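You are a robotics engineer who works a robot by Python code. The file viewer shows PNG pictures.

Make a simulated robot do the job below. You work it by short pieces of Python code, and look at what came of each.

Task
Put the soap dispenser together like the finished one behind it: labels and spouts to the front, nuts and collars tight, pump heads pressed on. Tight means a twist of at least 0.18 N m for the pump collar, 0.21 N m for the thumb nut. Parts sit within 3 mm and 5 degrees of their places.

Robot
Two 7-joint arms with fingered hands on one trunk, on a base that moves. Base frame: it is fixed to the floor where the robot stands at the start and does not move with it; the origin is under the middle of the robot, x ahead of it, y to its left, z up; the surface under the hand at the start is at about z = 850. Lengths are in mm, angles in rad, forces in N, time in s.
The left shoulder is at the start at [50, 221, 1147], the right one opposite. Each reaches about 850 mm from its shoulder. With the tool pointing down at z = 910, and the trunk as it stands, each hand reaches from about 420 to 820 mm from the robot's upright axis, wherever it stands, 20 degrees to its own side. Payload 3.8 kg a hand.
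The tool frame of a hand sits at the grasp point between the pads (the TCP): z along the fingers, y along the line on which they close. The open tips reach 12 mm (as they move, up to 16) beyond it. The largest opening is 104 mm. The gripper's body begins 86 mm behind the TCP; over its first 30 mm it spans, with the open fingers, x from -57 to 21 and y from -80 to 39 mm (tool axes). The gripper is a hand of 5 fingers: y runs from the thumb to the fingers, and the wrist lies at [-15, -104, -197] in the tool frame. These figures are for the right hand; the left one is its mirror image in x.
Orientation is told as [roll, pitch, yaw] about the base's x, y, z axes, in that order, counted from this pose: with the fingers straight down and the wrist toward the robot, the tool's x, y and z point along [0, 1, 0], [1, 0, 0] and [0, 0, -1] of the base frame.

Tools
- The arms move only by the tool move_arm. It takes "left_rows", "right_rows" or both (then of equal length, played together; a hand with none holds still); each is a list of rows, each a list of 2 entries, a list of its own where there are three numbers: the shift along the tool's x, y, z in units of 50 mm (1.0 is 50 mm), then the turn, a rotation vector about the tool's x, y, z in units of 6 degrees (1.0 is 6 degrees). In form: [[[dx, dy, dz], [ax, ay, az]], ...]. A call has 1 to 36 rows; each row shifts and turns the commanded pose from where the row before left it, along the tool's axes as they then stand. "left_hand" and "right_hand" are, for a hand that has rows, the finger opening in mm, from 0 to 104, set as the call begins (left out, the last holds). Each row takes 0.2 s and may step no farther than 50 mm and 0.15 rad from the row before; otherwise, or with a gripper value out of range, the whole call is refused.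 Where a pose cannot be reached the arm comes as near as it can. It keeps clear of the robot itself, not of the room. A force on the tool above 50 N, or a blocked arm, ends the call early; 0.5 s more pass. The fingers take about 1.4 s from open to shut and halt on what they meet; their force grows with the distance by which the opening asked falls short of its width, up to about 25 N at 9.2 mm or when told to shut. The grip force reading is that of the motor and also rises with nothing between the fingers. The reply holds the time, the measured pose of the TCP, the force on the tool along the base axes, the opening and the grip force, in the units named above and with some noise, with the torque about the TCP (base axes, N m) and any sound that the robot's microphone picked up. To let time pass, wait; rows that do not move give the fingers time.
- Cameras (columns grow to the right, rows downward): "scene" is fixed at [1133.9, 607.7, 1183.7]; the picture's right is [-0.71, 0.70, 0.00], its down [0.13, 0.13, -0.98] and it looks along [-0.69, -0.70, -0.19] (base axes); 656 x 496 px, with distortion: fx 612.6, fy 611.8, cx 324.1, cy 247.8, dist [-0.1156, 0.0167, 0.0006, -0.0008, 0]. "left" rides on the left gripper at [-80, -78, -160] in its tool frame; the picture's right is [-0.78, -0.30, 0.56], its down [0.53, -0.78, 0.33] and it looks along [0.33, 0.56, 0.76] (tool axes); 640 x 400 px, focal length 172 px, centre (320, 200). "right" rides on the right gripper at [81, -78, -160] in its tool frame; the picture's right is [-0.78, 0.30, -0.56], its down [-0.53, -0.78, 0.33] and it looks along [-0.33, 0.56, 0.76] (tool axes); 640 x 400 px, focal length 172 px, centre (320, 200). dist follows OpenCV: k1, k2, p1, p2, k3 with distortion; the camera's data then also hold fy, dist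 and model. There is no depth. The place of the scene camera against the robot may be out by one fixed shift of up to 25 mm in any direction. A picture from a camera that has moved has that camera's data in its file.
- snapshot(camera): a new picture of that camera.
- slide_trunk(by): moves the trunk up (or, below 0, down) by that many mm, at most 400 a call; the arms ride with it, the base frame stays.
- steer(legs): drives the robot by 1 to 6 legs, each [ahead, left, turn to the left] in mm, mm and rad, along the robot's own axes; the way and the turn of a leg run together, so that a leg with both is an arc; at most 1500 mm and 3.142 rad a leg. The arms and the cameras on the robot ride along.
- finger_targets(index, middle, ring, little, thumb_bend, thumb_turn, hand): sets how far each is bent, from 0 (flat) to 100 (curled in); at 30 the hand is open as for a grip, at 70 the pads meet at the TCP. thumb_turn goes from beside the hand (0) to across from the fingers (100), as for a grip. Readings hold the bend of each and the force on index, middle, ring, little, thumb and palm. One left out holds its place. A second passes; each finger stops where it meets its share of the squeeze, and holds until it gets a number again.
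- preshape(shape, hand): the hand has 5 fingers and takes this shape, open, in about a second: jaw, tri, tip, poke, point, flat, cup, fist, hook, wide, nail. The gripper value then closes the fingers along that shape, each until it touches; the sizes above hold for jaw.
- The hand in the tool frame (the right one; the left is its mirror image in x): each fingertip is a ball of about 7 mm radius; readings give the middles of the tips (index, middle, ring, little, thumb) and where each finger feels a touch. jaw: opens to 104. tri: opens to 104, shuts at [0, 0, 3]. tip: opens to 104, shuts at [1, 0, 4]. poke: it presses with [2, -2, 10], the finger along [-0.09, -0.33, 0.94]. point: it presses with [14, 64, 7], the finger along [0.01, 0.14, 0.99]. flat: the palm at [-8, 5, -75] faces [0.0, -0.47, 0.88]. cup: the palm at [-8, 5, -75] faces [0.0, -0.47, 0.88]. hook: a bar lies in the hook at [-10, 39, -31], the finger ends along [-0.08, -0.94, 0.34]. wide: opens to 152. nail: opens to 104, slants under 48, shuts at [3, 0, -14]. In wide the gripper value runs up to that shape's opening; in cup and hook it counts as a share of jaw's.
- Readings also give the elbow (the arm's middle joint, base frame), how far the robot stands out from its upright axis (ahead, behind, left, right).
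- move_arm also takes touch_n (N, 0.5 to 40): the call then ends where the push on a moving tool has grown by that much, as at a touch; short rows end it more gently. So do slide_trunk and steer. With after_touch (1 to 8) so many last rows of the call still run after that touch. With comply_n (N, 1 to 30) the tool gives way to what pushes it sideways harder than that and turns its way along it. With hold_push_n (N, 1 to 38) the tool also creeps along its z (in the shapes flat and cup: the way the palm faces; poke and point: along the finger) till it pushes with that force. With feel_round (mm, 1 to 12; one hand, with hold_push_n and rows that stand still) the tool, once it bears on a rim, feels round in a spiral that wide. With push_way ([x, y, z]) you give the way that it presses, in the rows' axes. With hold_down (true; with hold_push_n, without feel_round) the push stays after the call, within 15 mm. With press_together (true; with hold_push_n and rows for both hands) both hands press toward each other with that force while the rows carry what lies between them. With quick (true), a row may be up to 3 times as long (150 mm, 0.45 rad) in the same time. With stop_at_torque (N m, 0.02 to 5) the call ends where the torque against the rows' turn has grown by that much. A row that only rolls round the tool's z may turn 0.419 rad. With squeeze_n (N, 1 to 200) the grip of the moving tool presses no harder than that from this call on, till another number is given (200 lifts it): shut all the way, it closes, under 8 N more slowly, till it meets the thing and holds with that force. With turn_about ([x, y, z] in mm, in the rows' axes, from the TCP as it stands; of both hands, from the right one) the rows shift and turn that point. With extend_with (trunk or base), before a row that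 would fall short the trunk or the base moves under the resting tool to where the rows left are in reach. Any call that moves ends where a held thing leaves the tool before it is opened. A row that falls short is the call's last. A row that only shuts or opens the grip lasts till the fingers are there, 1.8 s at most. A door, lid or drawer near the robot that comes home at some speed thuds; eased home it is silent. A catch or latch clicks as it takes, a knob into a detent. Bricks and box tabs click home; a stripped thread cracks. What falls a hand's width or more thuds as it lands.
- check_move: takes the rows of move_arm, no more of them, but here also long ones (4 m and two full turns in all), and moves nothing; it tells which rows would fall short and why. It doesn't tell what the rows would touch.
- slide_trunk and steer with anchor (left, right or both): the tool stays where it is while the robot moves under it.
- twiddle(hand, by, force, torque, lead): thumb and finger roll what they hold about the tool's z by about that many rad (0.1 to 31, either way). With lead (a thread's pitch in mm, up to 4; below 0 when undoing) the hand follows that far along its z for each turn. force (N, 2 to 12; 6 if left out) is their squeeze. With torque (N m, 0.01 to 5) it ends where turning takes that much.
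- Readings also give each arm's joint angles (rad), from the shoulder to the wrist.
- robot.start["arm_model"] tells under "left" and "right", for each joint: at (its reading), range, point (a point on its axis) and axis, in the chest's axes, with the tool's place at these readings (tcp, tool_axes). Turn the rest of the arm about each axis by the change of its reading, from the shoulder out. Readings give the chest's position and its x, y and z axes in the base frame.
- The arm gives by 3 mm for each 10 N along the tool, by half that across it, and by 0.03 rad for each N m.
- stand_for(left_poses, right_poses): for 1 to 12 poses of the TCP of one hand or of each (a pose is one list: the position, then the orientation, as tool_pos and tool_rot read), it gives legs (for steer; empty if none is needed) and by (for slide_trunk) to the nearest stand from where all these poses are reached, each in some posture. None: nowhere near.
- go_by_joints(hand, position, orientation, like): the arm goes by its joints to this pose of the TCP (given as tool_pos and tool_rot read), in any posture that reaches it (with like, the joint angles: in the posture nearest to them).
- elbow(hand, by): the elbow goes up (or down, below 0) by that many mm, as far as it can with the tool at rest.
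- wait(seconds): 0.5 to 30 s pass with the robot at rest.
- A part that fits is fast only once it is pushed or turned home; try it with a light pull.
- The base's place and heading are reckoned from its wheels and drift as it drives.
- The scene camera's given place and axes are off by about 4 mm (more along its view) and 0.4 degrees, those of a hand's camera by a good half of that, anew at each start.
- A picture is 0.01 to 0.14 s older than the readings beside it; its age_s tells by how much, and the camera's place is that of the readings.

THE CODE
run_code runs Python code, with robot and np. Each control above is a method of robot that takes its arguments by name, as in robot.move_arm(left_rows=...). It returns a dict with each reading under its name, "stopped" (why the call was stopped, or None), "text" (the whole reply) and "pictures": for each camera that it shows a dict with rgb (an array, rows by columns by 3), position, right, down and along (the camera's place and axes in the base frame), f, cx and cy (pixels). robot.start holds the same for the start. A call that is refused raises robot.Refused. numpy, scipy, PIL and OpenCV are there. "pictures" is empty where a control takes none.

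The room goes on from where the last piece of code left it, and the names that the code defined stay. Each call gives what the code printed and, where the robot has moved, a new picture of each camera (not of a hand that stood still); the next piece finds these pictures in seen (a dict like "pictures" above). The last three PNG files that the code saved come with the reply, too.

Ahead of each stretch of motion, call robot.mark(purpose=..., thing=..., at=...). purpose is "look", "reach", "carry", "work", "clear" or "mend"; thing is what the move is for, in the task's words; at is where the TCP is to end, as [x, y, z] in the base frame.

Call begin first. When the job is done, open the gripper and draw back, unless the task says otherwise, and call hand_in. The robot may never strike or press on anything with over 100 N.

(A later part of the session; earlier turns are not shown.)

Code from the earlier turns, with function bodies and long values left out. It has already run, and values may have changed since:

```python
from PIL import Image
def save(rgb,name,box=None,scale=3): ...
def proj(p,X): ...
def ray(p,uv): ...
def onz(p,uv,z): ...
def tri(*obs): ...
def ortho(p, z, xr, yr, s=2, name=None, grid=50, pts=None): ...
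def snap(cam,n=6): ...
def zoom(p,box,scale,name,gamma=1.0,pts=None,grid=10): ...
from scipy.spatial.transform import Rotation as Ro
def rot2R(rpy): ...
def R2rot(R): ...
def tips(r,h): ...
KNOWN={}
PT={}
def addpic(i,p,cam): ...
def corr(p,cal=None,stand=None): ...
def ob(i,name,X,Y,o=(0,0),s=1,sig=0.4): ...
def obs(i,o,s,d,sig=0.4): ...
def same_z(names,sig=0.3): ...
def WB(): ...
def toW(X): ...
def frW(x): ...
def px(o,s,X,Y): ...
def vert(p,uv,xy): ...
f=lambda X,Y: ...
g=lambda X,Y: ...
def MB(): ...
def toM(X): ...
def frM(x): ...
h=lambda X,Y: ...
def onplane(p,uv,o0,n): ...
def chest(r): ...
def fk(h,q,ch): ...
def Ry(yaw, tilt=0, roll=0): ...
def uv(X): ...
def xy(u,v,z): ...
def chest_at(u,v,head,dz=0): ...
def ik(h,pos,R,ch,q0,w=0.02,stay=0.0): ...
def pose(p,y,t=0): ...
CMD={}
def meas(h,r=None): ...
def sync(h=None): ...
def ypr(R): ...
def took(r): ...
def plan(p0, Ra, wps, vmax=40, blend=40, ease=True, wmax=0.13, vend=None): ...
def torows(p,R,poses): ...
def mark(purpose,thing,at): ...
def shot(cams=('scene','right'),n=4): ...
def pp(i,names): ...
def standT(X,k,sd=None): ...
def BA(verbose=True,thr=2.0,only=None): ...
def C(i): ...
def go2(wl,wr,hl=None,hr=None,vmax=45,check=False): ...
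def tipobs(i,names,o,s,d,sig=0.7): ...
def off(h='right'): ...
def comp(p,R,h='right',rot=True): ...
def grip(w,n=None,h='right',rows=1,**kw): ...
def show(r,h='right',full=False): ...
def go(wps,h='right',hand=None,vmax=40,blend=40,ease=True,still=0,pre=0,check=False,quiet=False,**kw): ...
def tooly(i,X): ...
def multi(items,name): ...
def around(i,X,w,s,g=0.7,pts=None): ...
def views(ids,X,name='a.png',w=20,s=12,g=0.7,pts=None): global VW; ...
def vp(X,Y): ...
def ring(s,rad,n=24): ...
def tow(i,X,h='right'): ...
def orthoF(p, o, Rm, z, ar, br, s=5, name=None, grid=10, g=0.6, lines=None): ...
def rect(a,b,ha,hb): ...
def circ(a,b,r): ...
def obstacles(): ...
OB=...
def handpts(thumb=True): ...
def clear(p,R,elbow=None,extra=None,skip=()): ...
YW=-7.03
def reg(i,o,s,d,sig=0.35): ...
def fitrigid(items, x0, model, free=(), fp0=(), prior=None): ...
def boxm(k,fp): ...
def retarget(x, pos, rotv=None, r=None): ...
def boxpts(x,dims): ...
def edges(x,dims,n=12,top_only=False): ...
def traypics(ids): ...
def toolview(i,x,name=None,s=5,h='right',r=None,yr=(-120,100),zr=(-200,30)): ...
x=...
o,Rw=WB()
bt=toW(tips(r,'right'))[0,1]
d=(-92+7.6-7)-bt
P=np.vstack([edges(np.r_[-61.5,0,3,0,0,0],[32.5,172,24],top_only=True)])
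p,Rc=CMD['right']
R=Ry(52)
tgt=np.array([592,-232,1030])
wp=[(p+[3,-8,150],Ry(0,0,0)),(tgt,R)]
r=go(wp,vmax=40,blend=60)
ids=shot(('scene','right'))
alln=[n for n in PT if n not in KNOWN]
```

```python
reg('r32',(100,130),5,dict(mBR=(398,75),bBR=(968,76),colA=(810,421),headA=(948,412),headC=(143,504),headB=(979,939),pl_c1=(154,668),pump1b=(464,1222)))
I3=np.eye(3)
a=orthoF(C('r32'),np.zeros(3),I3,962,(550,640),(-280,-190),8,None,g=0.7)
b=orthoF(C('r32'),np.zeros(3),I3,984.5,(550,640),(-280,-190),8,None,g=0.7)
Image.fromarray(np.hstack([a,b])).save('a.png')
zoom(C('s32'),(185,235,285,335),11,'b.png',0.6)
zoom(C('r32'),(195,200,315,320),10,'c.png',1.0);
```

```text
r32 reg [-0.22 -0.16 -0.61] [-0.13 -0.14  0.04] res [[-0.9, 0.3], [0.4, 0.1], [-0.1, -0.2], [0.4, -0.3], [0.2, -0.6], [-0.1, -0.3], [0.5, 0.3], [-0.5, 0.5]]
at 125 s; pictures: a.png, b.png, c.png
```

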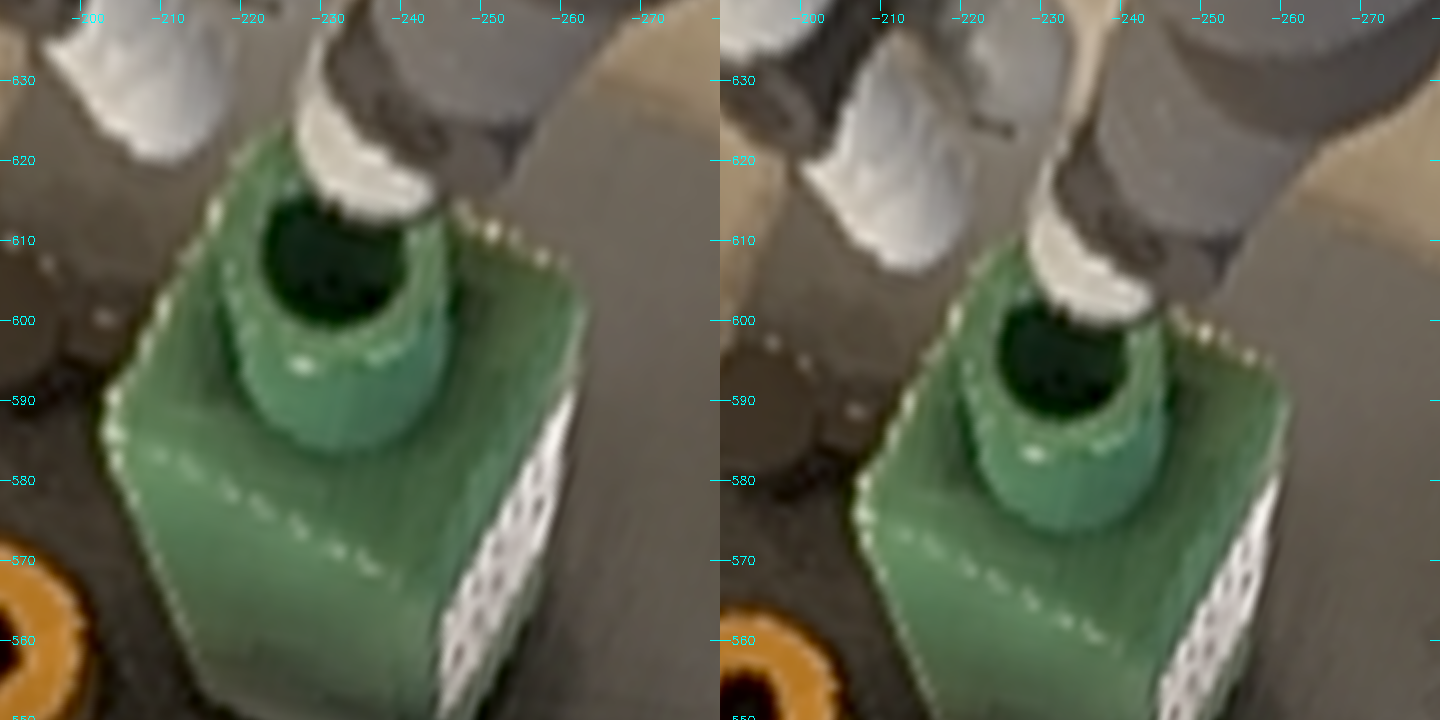

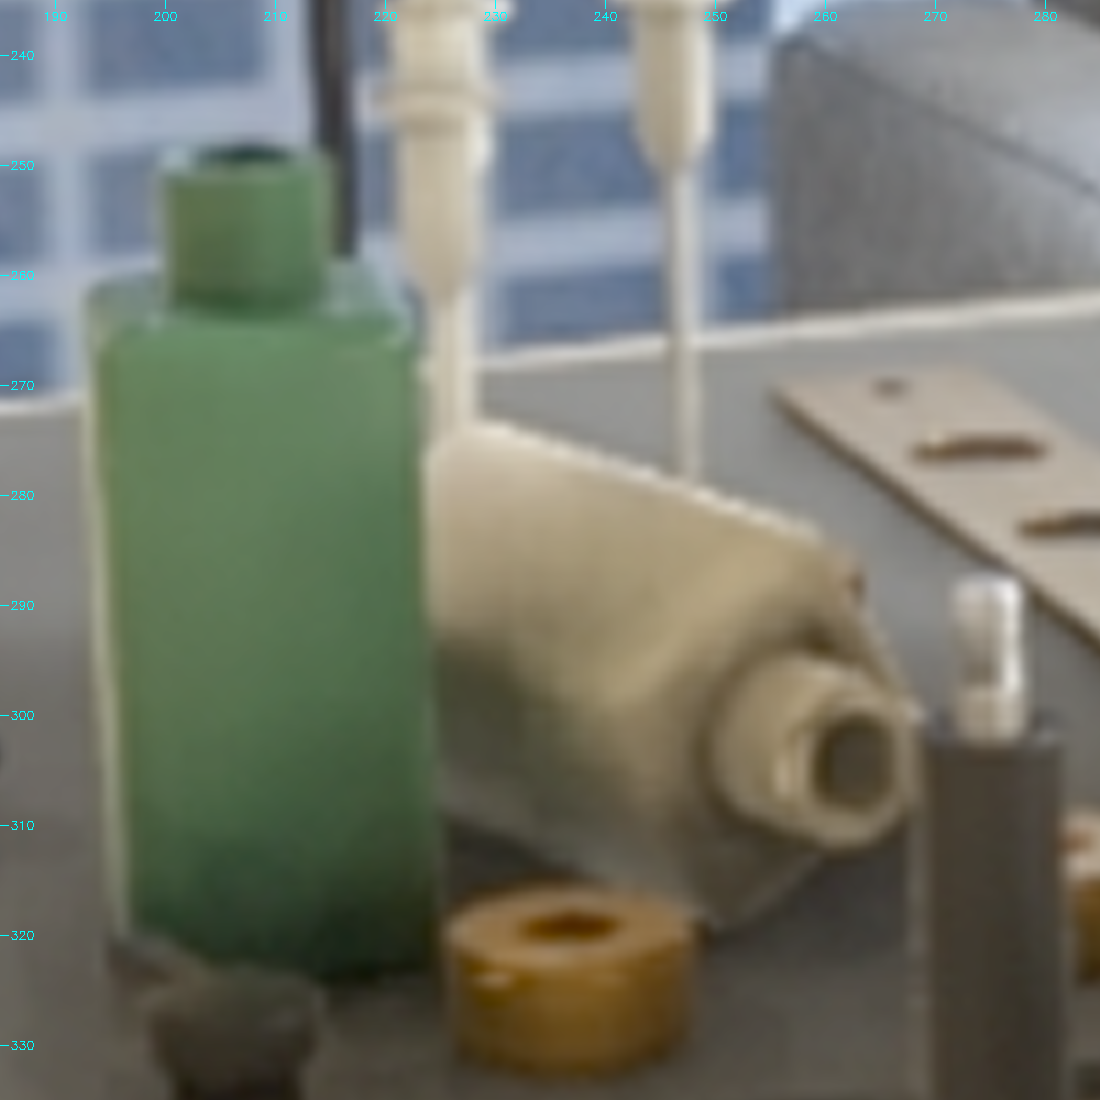

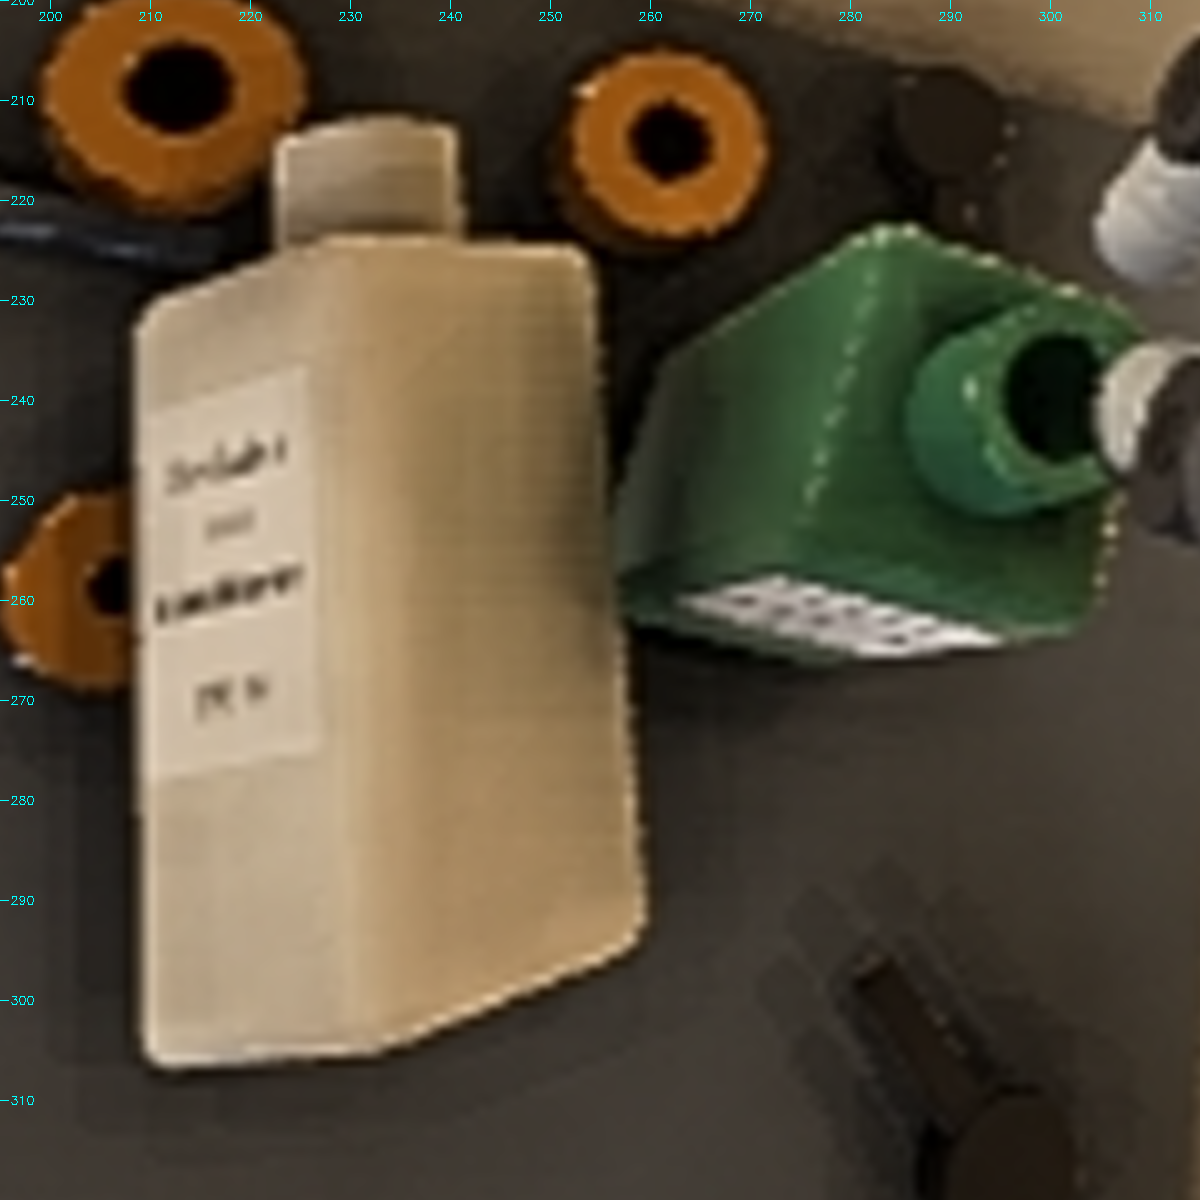

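```python
R=Ry(61.3); tgt=np.array([595.5,-232.8,953])
r=go([(tgt+[0,0,62],R)],vmax=10,hand=64,still=1,quiet=True)
r=go([(tgt+[0.5,0,0],R)],vmax=15)
print(meas('right')[1].T@(tgt-meas('right')[0]))
ids=shot(('right',))
p,Rm=meas('right')
def sq(h=23): return rect(0,0,h,h)
orthoF(C(ids[0]),np.r_[p[:2],0],Ro.from_euler('z',ypr(Rm)[0],degrees=True).as_matrix(),962,(-50,50),(-50,50),8,'a.png',g=0.7,lines=[sq()]);
```

```text
t=127.6 right pos [ 593.6 -232.5  952.8] yaw/tilt/roll [61.42  0.06 -0.06] F [-0.2, 0.4, 0.7] T [-0.04, 0.0, 0.02] open 62.7 grip 0.1 ff [0.0, 0.0, 0.1, 0.0, 0.0, 0.1] elbow [249.1, -224.7, 1177.9] stopped=None
    cmd-meas [ 2.4 -0.3  0.2] [ 0.08  0.02 -0.12] rows 7
[-1.81  0.65 -0.2 ]
pics ['r33']
at 128 s; pictures: scene, right, a.png
```

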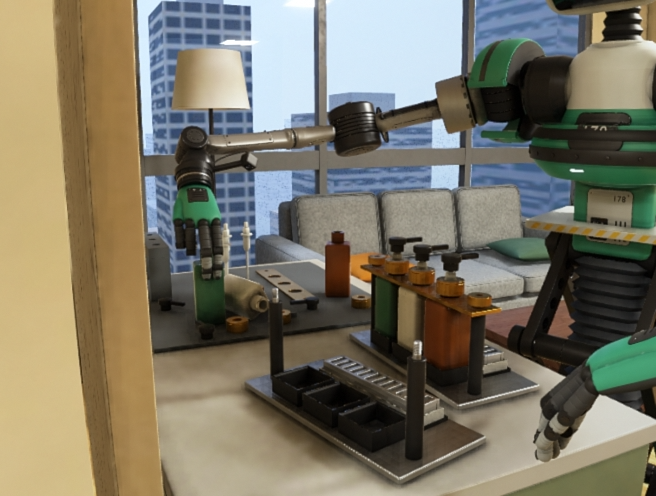

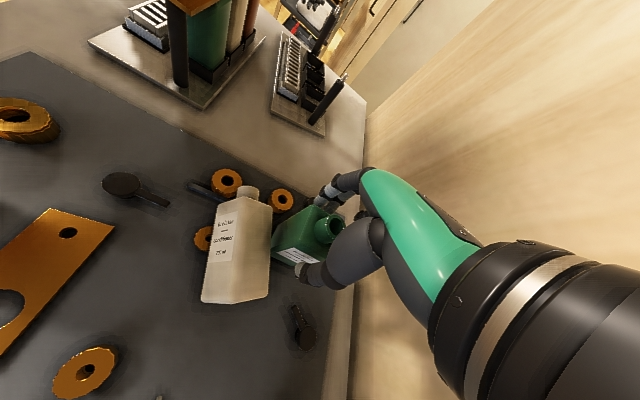

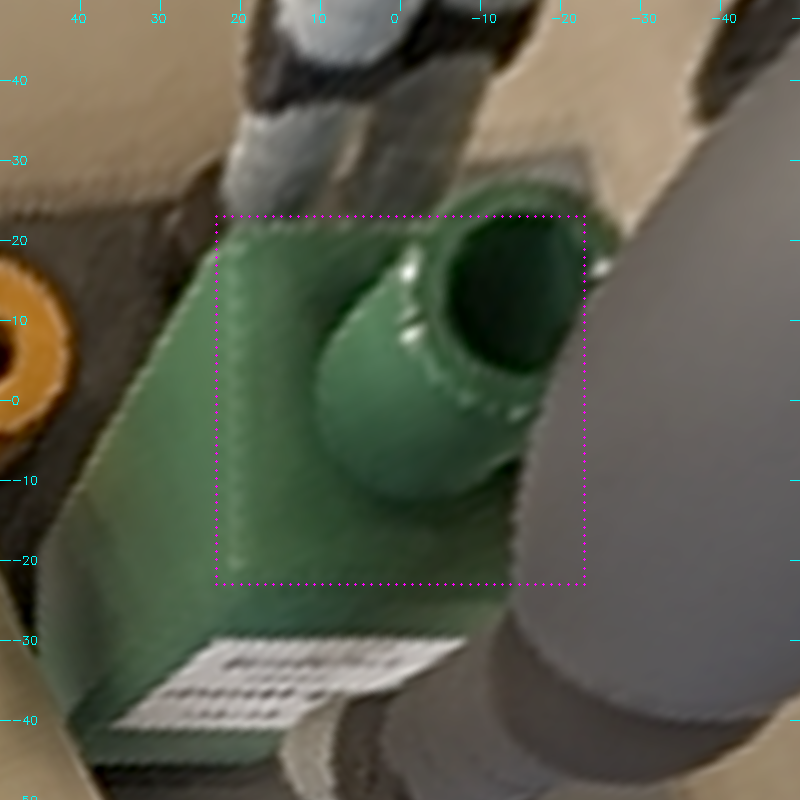

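```python
r=grip(0,16,rows=2)
mark('carry','green bottle',frW([0.3,-66,94]))
p,R=CMD['right']
r=go([(p+[0,0,45],R)],vmax=20,still=2); show(r,'right',True)
ids=shot(('scene','right'))
multi([('r33',(260,190,360,290),7,0.7,None),(ids[1],(260,190,360,290),7,0.7,None)],'a.png')
zoom(C(ids[0]),(170,200,290,335),7,'b.png',0.6);
```

```text
t=129.1 right pos [ 593.5 -232.7  952.9] yaw/tilt/roll [61.42  0.06 -0.06] F [-0.5, 0.5, -0.7] T [-0.01, -0.02, 0.02] open 42.3 grip 16.0 ff [7.3, 7.3, 0.0, 0.1, 14.7, 0.1] elbow [247.7, -223.2, 1178.1] stopped=None
    {'right_mean force': [0.0, 0.02, -0.18], 'right_touch': [[8.8, 24.2, 3.8], [-9.0, 23.8, 4.1], None, None, [-0.1, -24.5, 3.3]]}
    tips [[9.3, 28.1, 3.8], [-8.8, 28.3, 3.8], [-24.8, -6.7, -59.7], [-36.1, -8.4, -65.9], [-0.2, -28.9, 3.3]] q [1.119, 0.988, -0.97, 0.812, 1.895, -1.374, -1.407] chest [39.7, 226.9, 1252.8]
t=130.7 right pos [ 593.7 -230.7  999. ] yaw/tilt/roll [61.42  0.06 -0.06] F [0.1, -0.1, -0.2] T [-0.01, -0.02, 0.02] open 41.0 grip 16.2 ff [7.8, 7.8, 0.0, 0.0, 15.6, 0.0] elbow [245.0, -229.0, 1194.7] stopped=None
    {'right_mean force': [-0.11, 0.06, -0.25]}
    cmd-meas [ 2.3 -2.1 -1. ] [ 0.08  0.02 -0.12] rows 7
t=130.7 right pos [ 593.7 -230.7  999. ] yaw/tilt/roll [61.42  0.06 -0.06] F [0.1, -0.1, -0.2] T [-0.01, -0.02, 0.02] open 41.0 grip 16.2 ff [7.8, 7.8, 0.0, 0.0, 15.6, 0.0] elbow [245.0, -229.0, 1194.7] stopped=None
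    {'right_mean force': [-0.11, 0.06, -0.25], 'right_touch': [[8.7, 23.9, 4.4], [-9.1, 23.0, 3.3], None, None, [0.0, -24.9, 3.3]]}
    tips [[9.3, 28.1, 3.8], [-8.8, 28.3, 3.8], [-25.4, -4.7, -64.9], [-37.4, -6.0, -70.5], [-0.2, -29.6, 2.7]] q [1.18, 1.021, -0.948, 0.873, 1.869, -1.438, -1.33] chest [39.7, 226.9, 1252.8]
pics ['s34', 'r34']
at 131 s; pictures: scene, right, a.png, b.png
```

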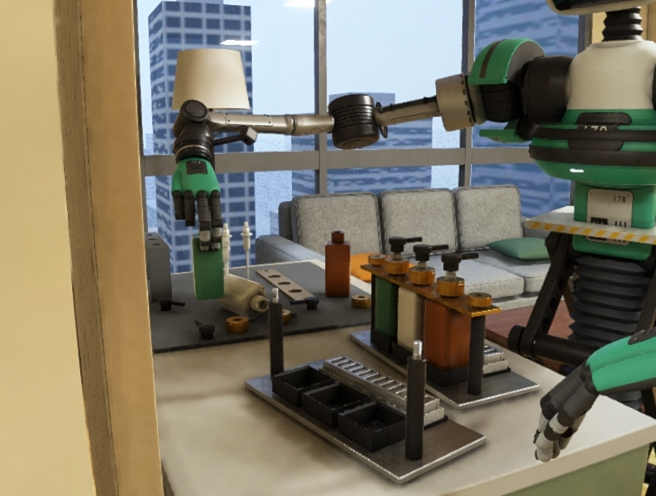

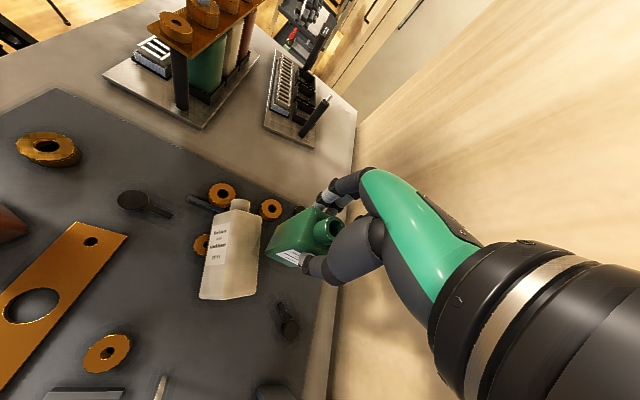

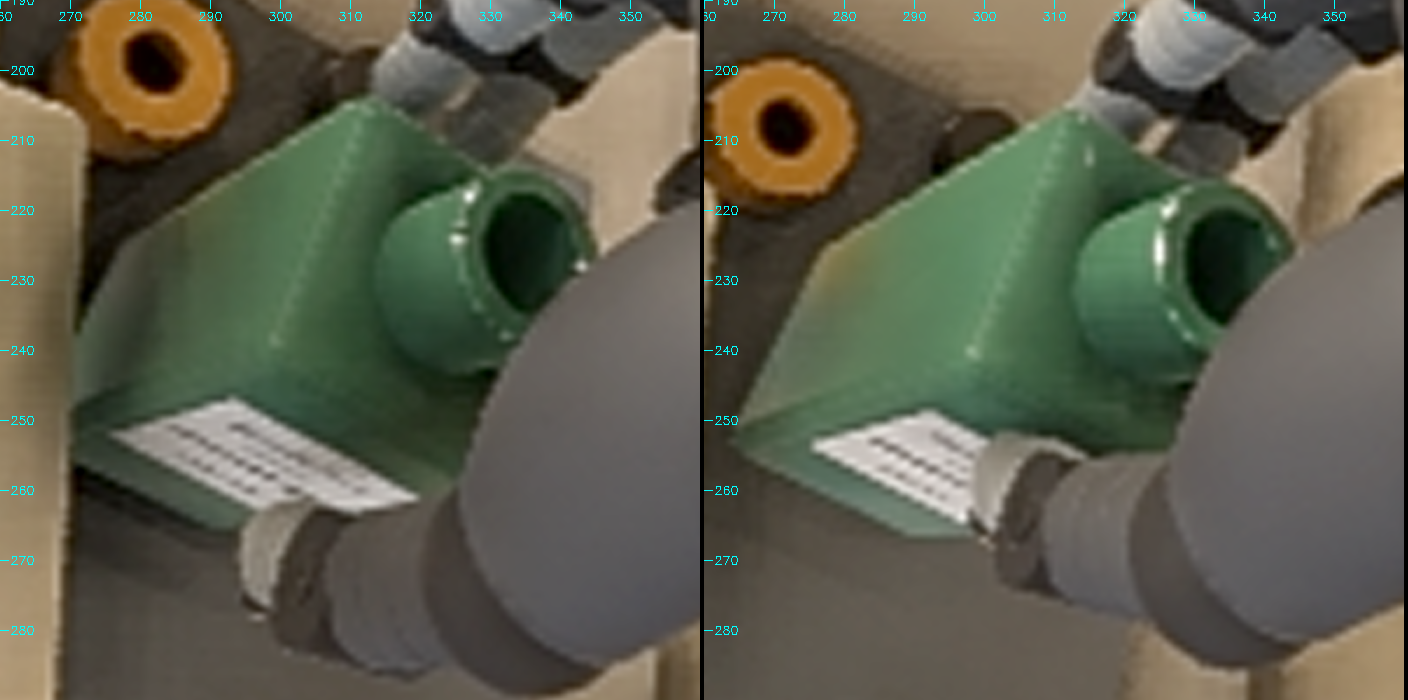

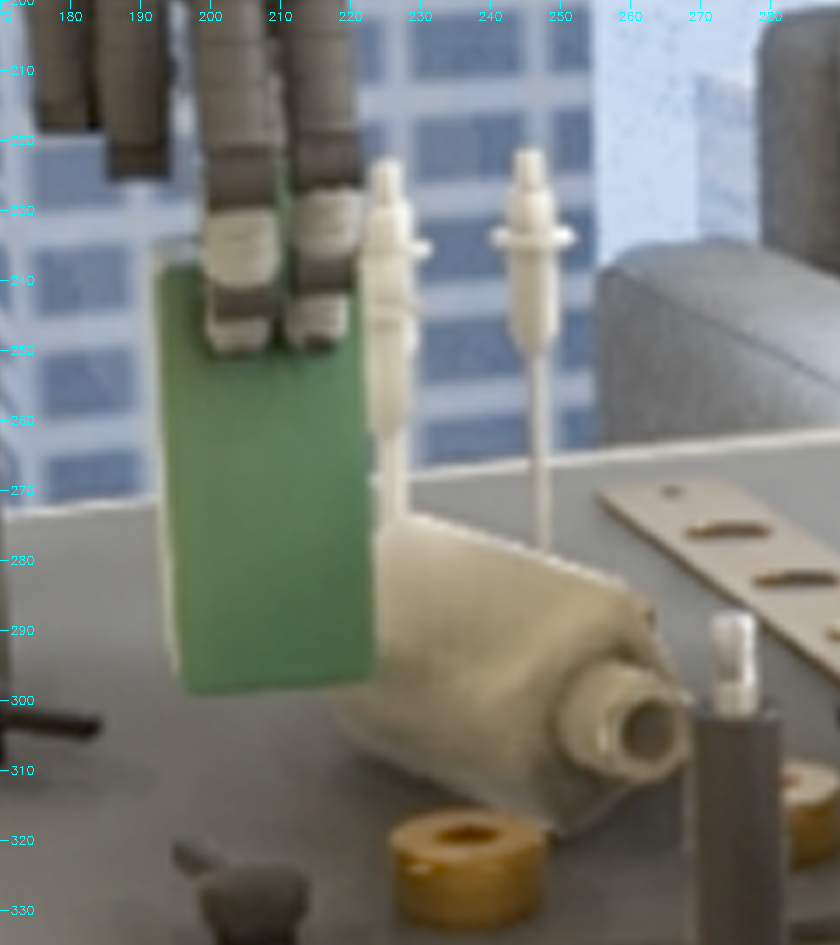

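```python
R=Ry(YW); tgt=frW([0.8,-64.3,126])
p,Rc=CMD['right']
wp=[([p[0]+3,p[1]+10,1110],Ry(50)),(np.r_[tgt[:2],1110],R),(tgt,R)]
go(wp,vmax=40,blend=[60,28],check=True)
r=go(wp,vmax=40,blend=[60,28]); show(r,'right',True)
ids=shot(('scene','right','left'))
zoom(C(ids[0]),(250,240,370,420),7,'a.png',0.55)
zoom(C(ids[1]),(190,160,360,300),8,'b.png',0.6)
zoom(C(ids[2]),(220,0,350,150),9,'c.png',0.55);
```

```text
16 every row is in reach
t=134.5 right pos [675.7  96.  983.5] yaw/tilt/roll [-6.99 -0.11  0.23] F [0.4, -0.6, -0.3] T [0.01, 0.03, -0.01] open 40.2 grip 16.1 ff [7.6, 7.7, 0.1, 0.1, 15.3, 0.0] elbow [326.9, -132.2, 1177.9] stopped=None
    cmd-meas [ 3.  -1.4  1.3] [-0.21  0.14 -0.04] rows 16
t=134.5 right pos [675.7  96.  983.5] yaw/tilt/roll [-6.99 -0.11  0.23] F [0.4, -0.6, -0.3] T [0.01, 0.03, -0.01] open 40.2 grip 16.1 ff [7.6, 7.7, 0.1, 0.1, 15.3, 0.0] elbow [326.9, -132.2, 1177.9] stopped=None
    {'right_touch': [[9.0, 23.3, 3.5], [-9.1, 23.7, 4.1], None, None, [-0.4, -24.9, 3.4]]}
    tips [[9.3, 28.1, 3.8], [-8.8, 28.3, 3.8], [-25.4, -4.1, -64.5], [-37.4, -6.0, -70.5], [-0.2, -29.6, 2.7]] q [1.307, 0.586, -1.33, 1.456, 0.763, -1.243, 1.038] chest [39.8, 227.0, 1252.6]
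pics ['s35', 'r35', 'l35']
at 135 s; pictures: scene, right, a.png, b.png, c.png
```

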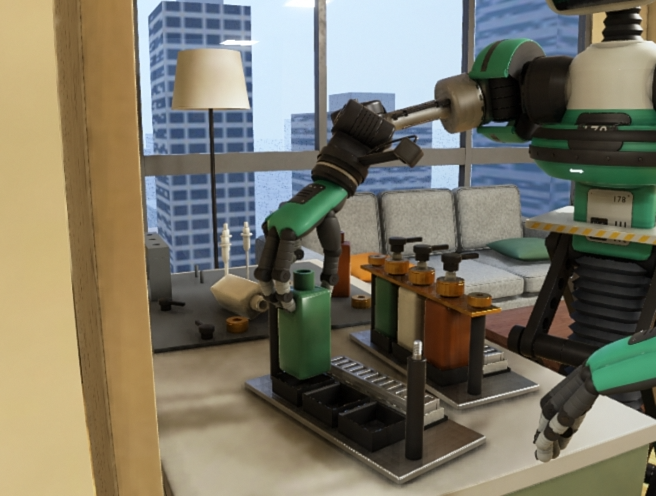

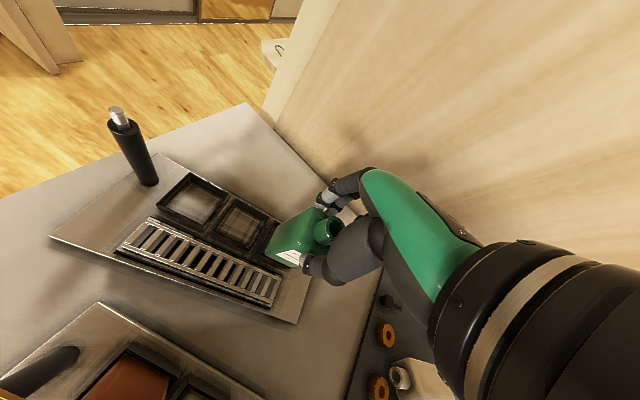

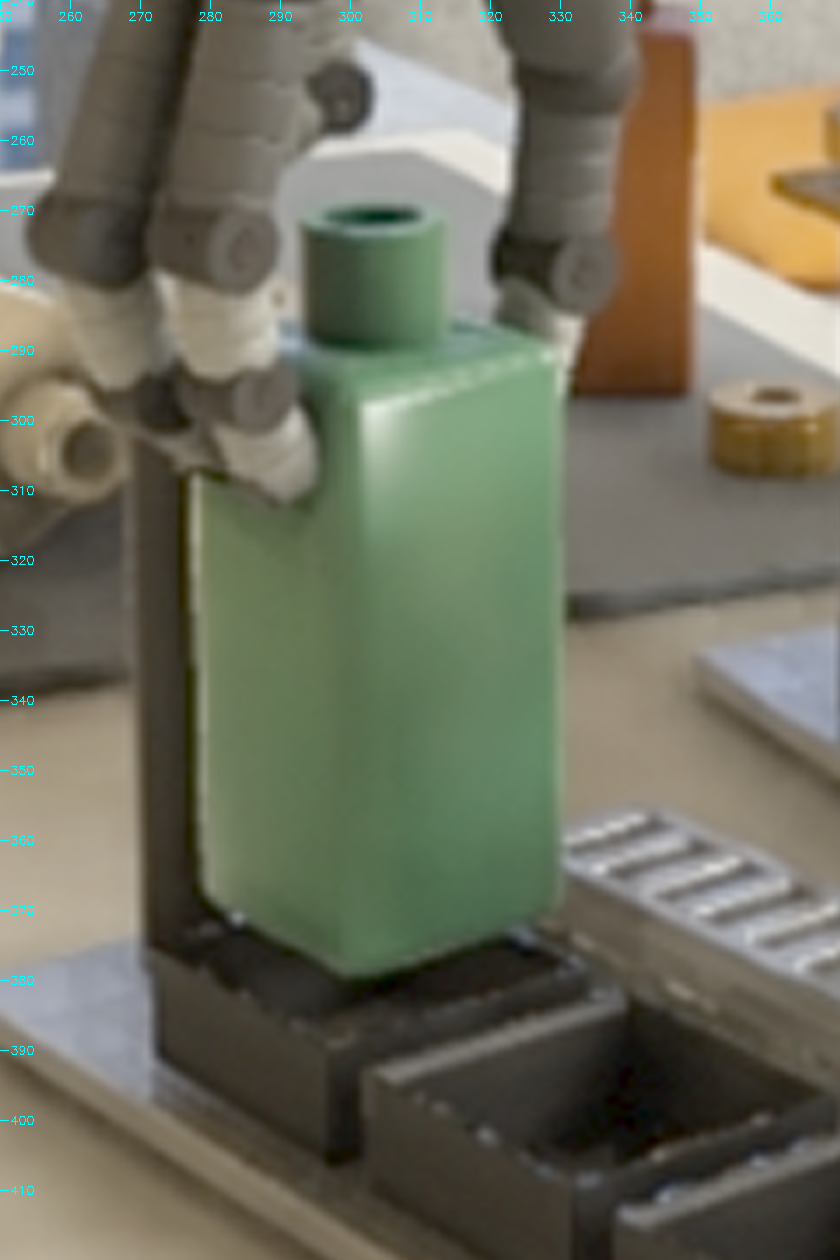

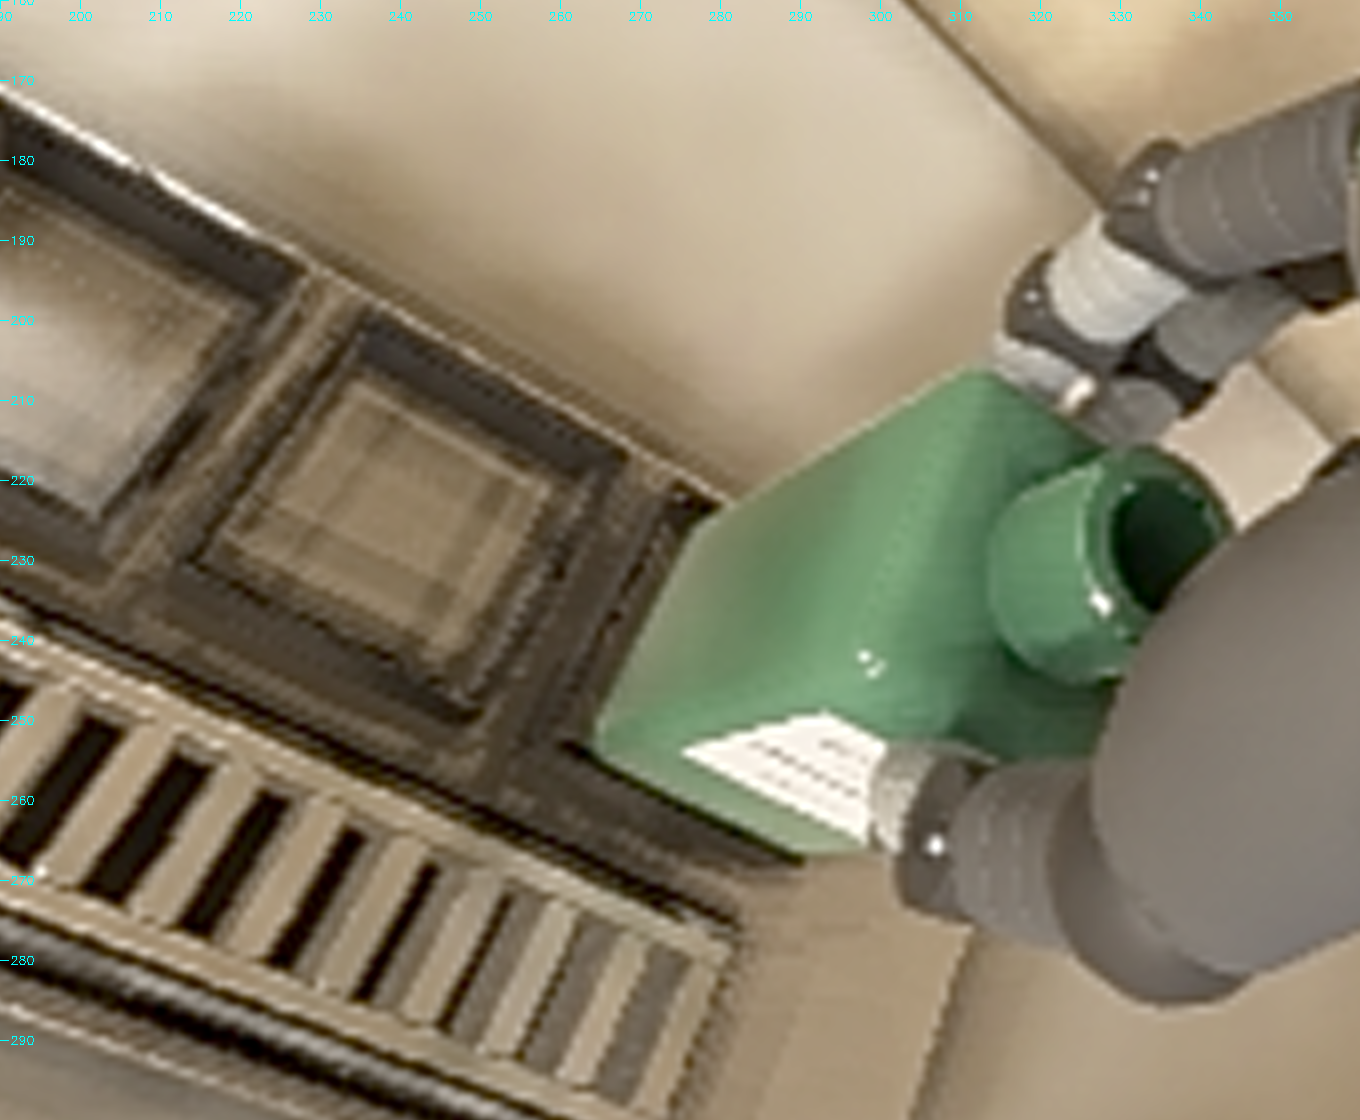

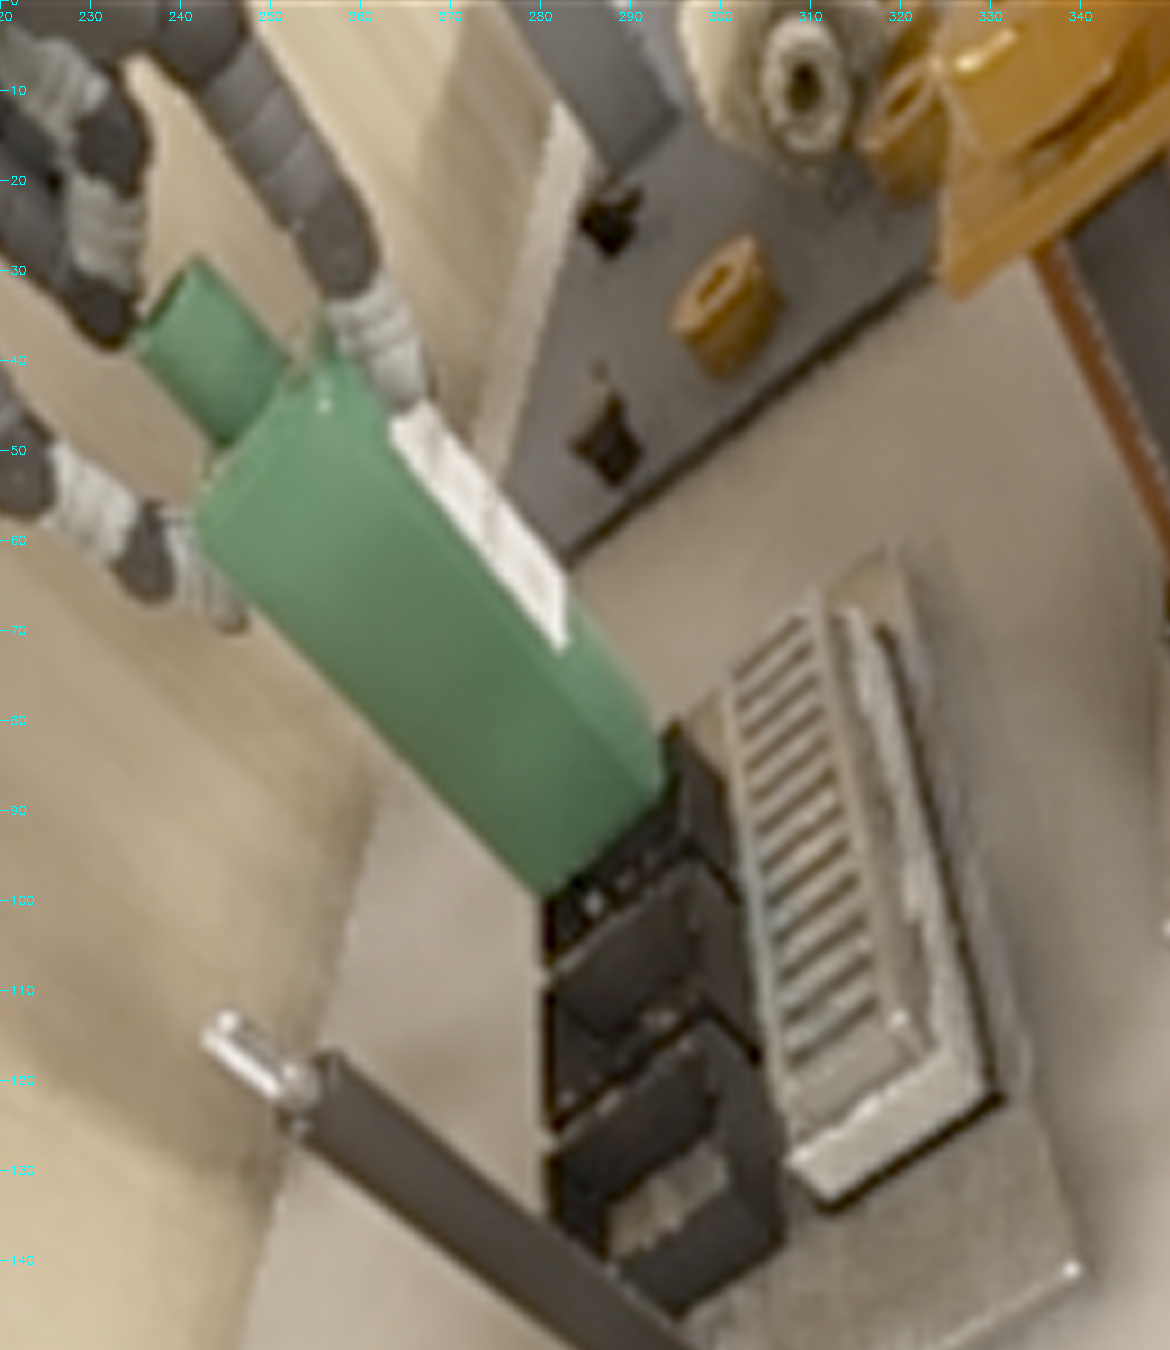

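```python
import inspect
print(PT)
print(OB)
print(CMD)
print(meas('right'))
```

```text
{'orange': array([ 323.05, -196.75,  984.44]), 'post2': array([701.  , 282.46, 981.21]), 'bBR': array([706.51,  10.39, 858.39]), 'bBL': array([741.85, 296.86, 858.8 ]), 'bFL': array([614.33, 312.53, 858.63]), 'mFR': array([352.61,  19.59, 858.62]), 'mBL': array([570.79, 247.91, 858.73]), 'frFL': array([613.05, 261.29, 863.54]), 'mplFR': array([418.33,   1.52, 970.53]), 'grate1': array([ 540.99, -403.87,  881.62]), 'pump1': array([ 471.69, -358.7 ,  985.76]), 'bFR': array([578.83,  25.91, 858.62]), 'colA': array([ 587.71, -166.03,  875.98]), 'colB': array([ 511.17, -147.95,  876.02]), 'colC': array([ 345.86, -114.14,  876.  ]), 'cream': array([ 525.39, -313.76,  984.43]), 'frFR': array([590.22,  76.25, 863.64]), 'green': array([ 583.52, -234.92,  984.42]), 'headA': array([ 644.41, -168.93,  877.05]), 'headB': array([ 612.62, -350.78,  877.  ]), 'headC': array([ 419.48, -167.55,  877.06]), 'iR0': array([ 516.28, -370.61, 1067.71]), 'lL0': array([ 569.01,   77.73, 1199.86]), 'mBR': array([473.63, -23.88, 858.6 ]), 'mFL': array([449.71, 291.34, 858.56]), 'matFL': array([ 730.97, -182.56,  855.87]), 'mheadR': array([ 463.65,   63.16, 1022.42]), 'mnutL': array([528.58, 243.  , 985.34]), 'mnutR': array([443.87,   7.86, 985.35]), 'mplBR': array([458.55, -13.25, 969.8 ]), 'nutA': array([ 500.12, -222.75,  873.2 ]), 'nutB': array([ 427.55, -318.93,  873.29]), 'pl_c1': array([ 419.  , -208.06,  862.94]), 'pl_c2': array([ 377.84, -191.56,  862.99]), 'pl_c3': array([ 315.85, -468.68,  862.89]), 'pl_c4': array([ 275.27, -451.83,  862.94]), 'pl_h1': array([ 392.84, -213.69,  863.  ]), 'pl_h2': array([ 300.88, -446.13,  863.06]), 'pl_n1': array([ 370.9 , -268.57,  862.99]), 'pl_n2': array([ 346.95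, -329.24,  863.15]), 'pl_n3': array([ 322.35, -391.06,  863.1 ]), 'post1': array([670.59,  34.47, 981.23]), 'pump3': array([ 372.75, -420.45,  985.73]), 'pump3b': array([ 372.78, -420.7 ,  859.09]), 'rL0': array([ 572.84,   62.31, 1180.34]), 'rack1': array([ 574.73, -442.8 ,  962.52]), 'slv2': array([ 434.58, -526.47,  963.46]), 'tL0': array([ 452.47,   34.67, 1179.05]), 'tR0': array([ 399.45, -376.12, 1068.73]), 'tray1': array([ 284.63, -279.51,  875.  ]), 'frBL': array([659.55, 256.77, 863.62]), 'frBR': array([636.16,  69.96, 863.68]), 'pump1b': array([ 471.64, -358.74,  858.97]), 'pump2': array([ 416.04, -433.8 ,  985.82]), 'pump2b': array([ 415.91, -433.76,  859.  ]), 'rack2': array([ 552.9 , -498.42,  962.53]), 'rack3': array([ 530.94, -553.78,  962.55]), 's1BR': array([701.07,  62.11, 881.49]), 's3BL': array([724.35, 247.46, 881.6 ]), 's3BR': array([717.5 , 192.39, 881.58]), 's3FL': array([670.77, 254.2 , 881.6 ]), 'slv1': array([ 456.13, -470.95,  963.54]), 'slv1b': array([ 456.06, -470.77,  858.92]), 'slv2b': array([ 434.66, -526.55,  858.86]), 'grate2': array([ 569.86, -418.34,  881.62]), 'grate3': array([ 494.27, -572.69,  881.62]), 'grate4': array([ 466.72, -558.63,  881.62]), 'i_2': array([ 462.12, -525.53, 1022.14]), 'm_2': array([ 458.57, -542.93, 1022.76]), 'rackFL': array([ 568.69, -403.79,  962.52])}
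[('pump1', 13, 987), ('pump2', 13, 987), ('pump3', 13, 987), ('green', 32, 964), ('green', 13, 986), ('cream', 32, 964), ('cream', 13, 986), ('orange', 32, 964), ('orange', 13, 986), ('post1', 8, 982), ('post2', 8, 982)]
{'left': (array([660., 475., 910.]), array([[ 1.  ,  0.09,  0.  ],
       [ 0.09, -1.  ,  0.  ],
       [ 0.  ,  0.  , -1.  ]])), 'right': (array([678.72,  94.55, 984.8 ]), array([[ 0.12,  0.99,  0.  ],
       [ 0.99, -0.12,  0.  ],
       [ 0.  ,  0.  , -1.  ]]))}
(array([675.7,  96. , 983.5]), array([[ 0.12,  0.99,  0.  ],
       [ 0.99, -0.12,  0.  ],
       [ 0.  ,  0.  , -1.  ]]))
at 135 s; pictures: none, as the robot has not moved
```

```python
import dis
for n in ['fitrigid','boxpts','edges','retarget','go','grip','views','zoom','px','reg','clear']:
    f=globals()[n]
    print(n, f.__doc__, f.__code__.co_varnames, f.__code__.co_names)
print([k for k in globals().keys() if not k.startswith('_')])
zoom(C('s35'),(250,240,380,400),7,'a.png',gamma=0.7)
zoom(C('r35'),(200,100,480,400),4,'b.png',gamma=0.7)
zoom(C('l35'),(200,100,480,400),4,'c.png',gamma=0.7)
```

```text
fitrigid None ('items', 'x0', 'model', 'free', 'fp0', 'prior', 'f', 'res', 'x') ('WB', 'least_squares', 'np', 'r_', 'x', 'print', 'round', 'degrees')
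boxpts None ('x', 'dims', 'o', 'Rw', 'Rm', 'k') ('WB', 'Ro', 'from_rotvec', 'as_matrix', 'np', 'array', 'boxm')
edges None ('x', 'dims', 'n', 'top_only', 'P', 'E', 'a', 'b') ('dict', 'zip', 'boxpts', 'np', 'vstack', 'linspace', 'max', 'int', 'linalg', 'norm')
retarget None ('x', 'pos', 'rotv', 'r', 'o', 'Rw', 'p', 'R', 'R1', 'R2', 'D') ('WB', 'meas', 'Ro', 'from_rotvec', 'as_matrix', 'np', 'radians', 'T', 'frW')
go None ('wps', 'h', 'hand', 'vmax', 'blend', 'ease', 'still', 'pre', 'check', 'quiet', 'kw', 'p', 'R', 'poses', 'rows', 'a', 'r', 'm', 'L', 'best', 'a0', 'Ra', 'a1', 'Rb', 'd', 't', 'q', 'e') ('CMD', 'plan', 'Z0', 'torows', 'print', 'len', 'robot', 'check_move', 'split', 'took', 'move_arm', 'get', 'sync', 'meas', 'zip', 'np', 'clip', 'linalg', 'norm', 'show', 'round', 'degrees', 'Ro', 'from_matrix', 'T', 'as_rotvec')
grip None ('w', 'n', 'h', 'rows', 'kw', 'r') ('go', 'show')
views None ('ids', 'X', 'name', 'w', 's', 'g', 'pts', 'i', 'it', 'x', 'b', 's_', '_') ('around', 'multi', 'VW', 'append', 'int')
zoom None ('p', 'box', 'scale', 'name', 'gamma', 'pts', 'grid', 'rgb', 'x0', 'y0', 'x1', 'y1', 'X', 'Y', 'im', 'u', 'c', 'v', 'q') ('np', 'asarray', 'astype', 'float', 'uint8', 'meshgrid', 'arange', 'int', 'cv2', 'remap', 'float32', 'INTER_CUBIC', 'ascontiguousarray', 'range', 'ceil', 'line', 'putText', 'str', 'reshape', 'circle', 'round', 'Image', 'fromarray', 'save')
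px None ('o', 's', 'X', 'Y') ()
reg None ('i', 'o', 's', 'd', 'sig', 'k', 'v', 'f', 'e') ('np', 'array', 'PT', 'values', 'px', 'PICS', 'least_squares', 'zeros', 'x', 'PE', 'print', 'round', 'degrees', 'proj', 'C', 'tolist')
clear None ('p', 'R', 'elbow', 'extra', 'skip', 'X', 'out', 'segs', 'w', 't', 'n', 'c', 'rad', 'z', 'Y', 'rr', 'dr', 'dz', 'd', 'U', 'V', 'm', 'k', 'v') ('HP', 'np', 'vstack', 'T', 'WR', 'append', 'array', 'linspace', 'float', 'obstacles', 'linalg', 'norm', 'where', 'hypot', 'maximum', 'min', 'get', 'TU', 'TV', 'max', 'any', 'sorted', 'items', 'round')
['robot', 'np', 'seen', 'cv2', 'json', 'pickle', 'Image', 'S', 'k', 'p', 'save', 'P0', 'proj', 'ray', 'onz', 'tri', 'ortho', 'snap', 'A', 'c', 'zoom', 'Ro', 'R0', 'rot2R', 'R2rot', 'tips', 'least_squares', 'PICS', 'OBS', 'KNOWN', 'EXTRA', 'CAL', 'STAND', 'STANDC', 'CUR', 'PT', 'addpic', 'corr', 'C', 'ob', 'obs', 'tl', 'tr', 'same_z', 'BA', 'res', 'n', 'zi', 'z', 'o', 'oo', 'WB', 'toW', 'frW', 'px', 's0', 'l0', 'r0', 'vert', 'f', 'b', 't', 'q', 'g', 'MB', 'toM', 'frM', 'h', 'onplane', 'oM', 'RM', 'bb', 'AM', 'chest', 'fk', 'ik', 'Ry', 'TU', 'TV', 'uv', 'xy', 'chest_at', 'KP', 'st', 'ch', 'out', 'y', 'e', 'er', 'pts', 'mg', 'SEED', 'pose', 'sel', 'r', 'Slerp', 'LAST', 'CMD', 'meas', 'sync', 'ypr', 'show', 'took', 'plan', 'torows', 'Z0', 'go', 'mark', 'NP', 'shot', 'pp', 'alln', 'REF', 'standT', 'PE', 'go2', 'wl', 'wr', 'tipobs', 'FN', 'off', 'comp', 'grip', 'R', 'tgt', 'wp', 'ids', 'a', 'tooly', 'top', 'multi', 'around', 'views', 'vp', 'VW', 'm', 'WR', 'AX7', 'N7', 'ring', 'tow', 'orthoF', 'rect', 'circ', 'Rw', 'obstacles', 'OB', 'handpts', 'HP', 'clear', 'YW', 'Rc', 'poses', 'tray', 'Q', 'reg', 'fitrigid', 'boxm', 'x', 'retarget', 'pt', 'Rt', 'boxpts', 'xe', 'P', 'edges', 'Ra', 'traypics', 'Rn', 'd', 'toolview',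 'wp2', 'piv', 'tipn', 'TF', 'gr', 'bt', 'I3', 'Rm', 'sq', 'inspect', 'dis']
at 135 s; pictures: a.png, b.png, c.png
```

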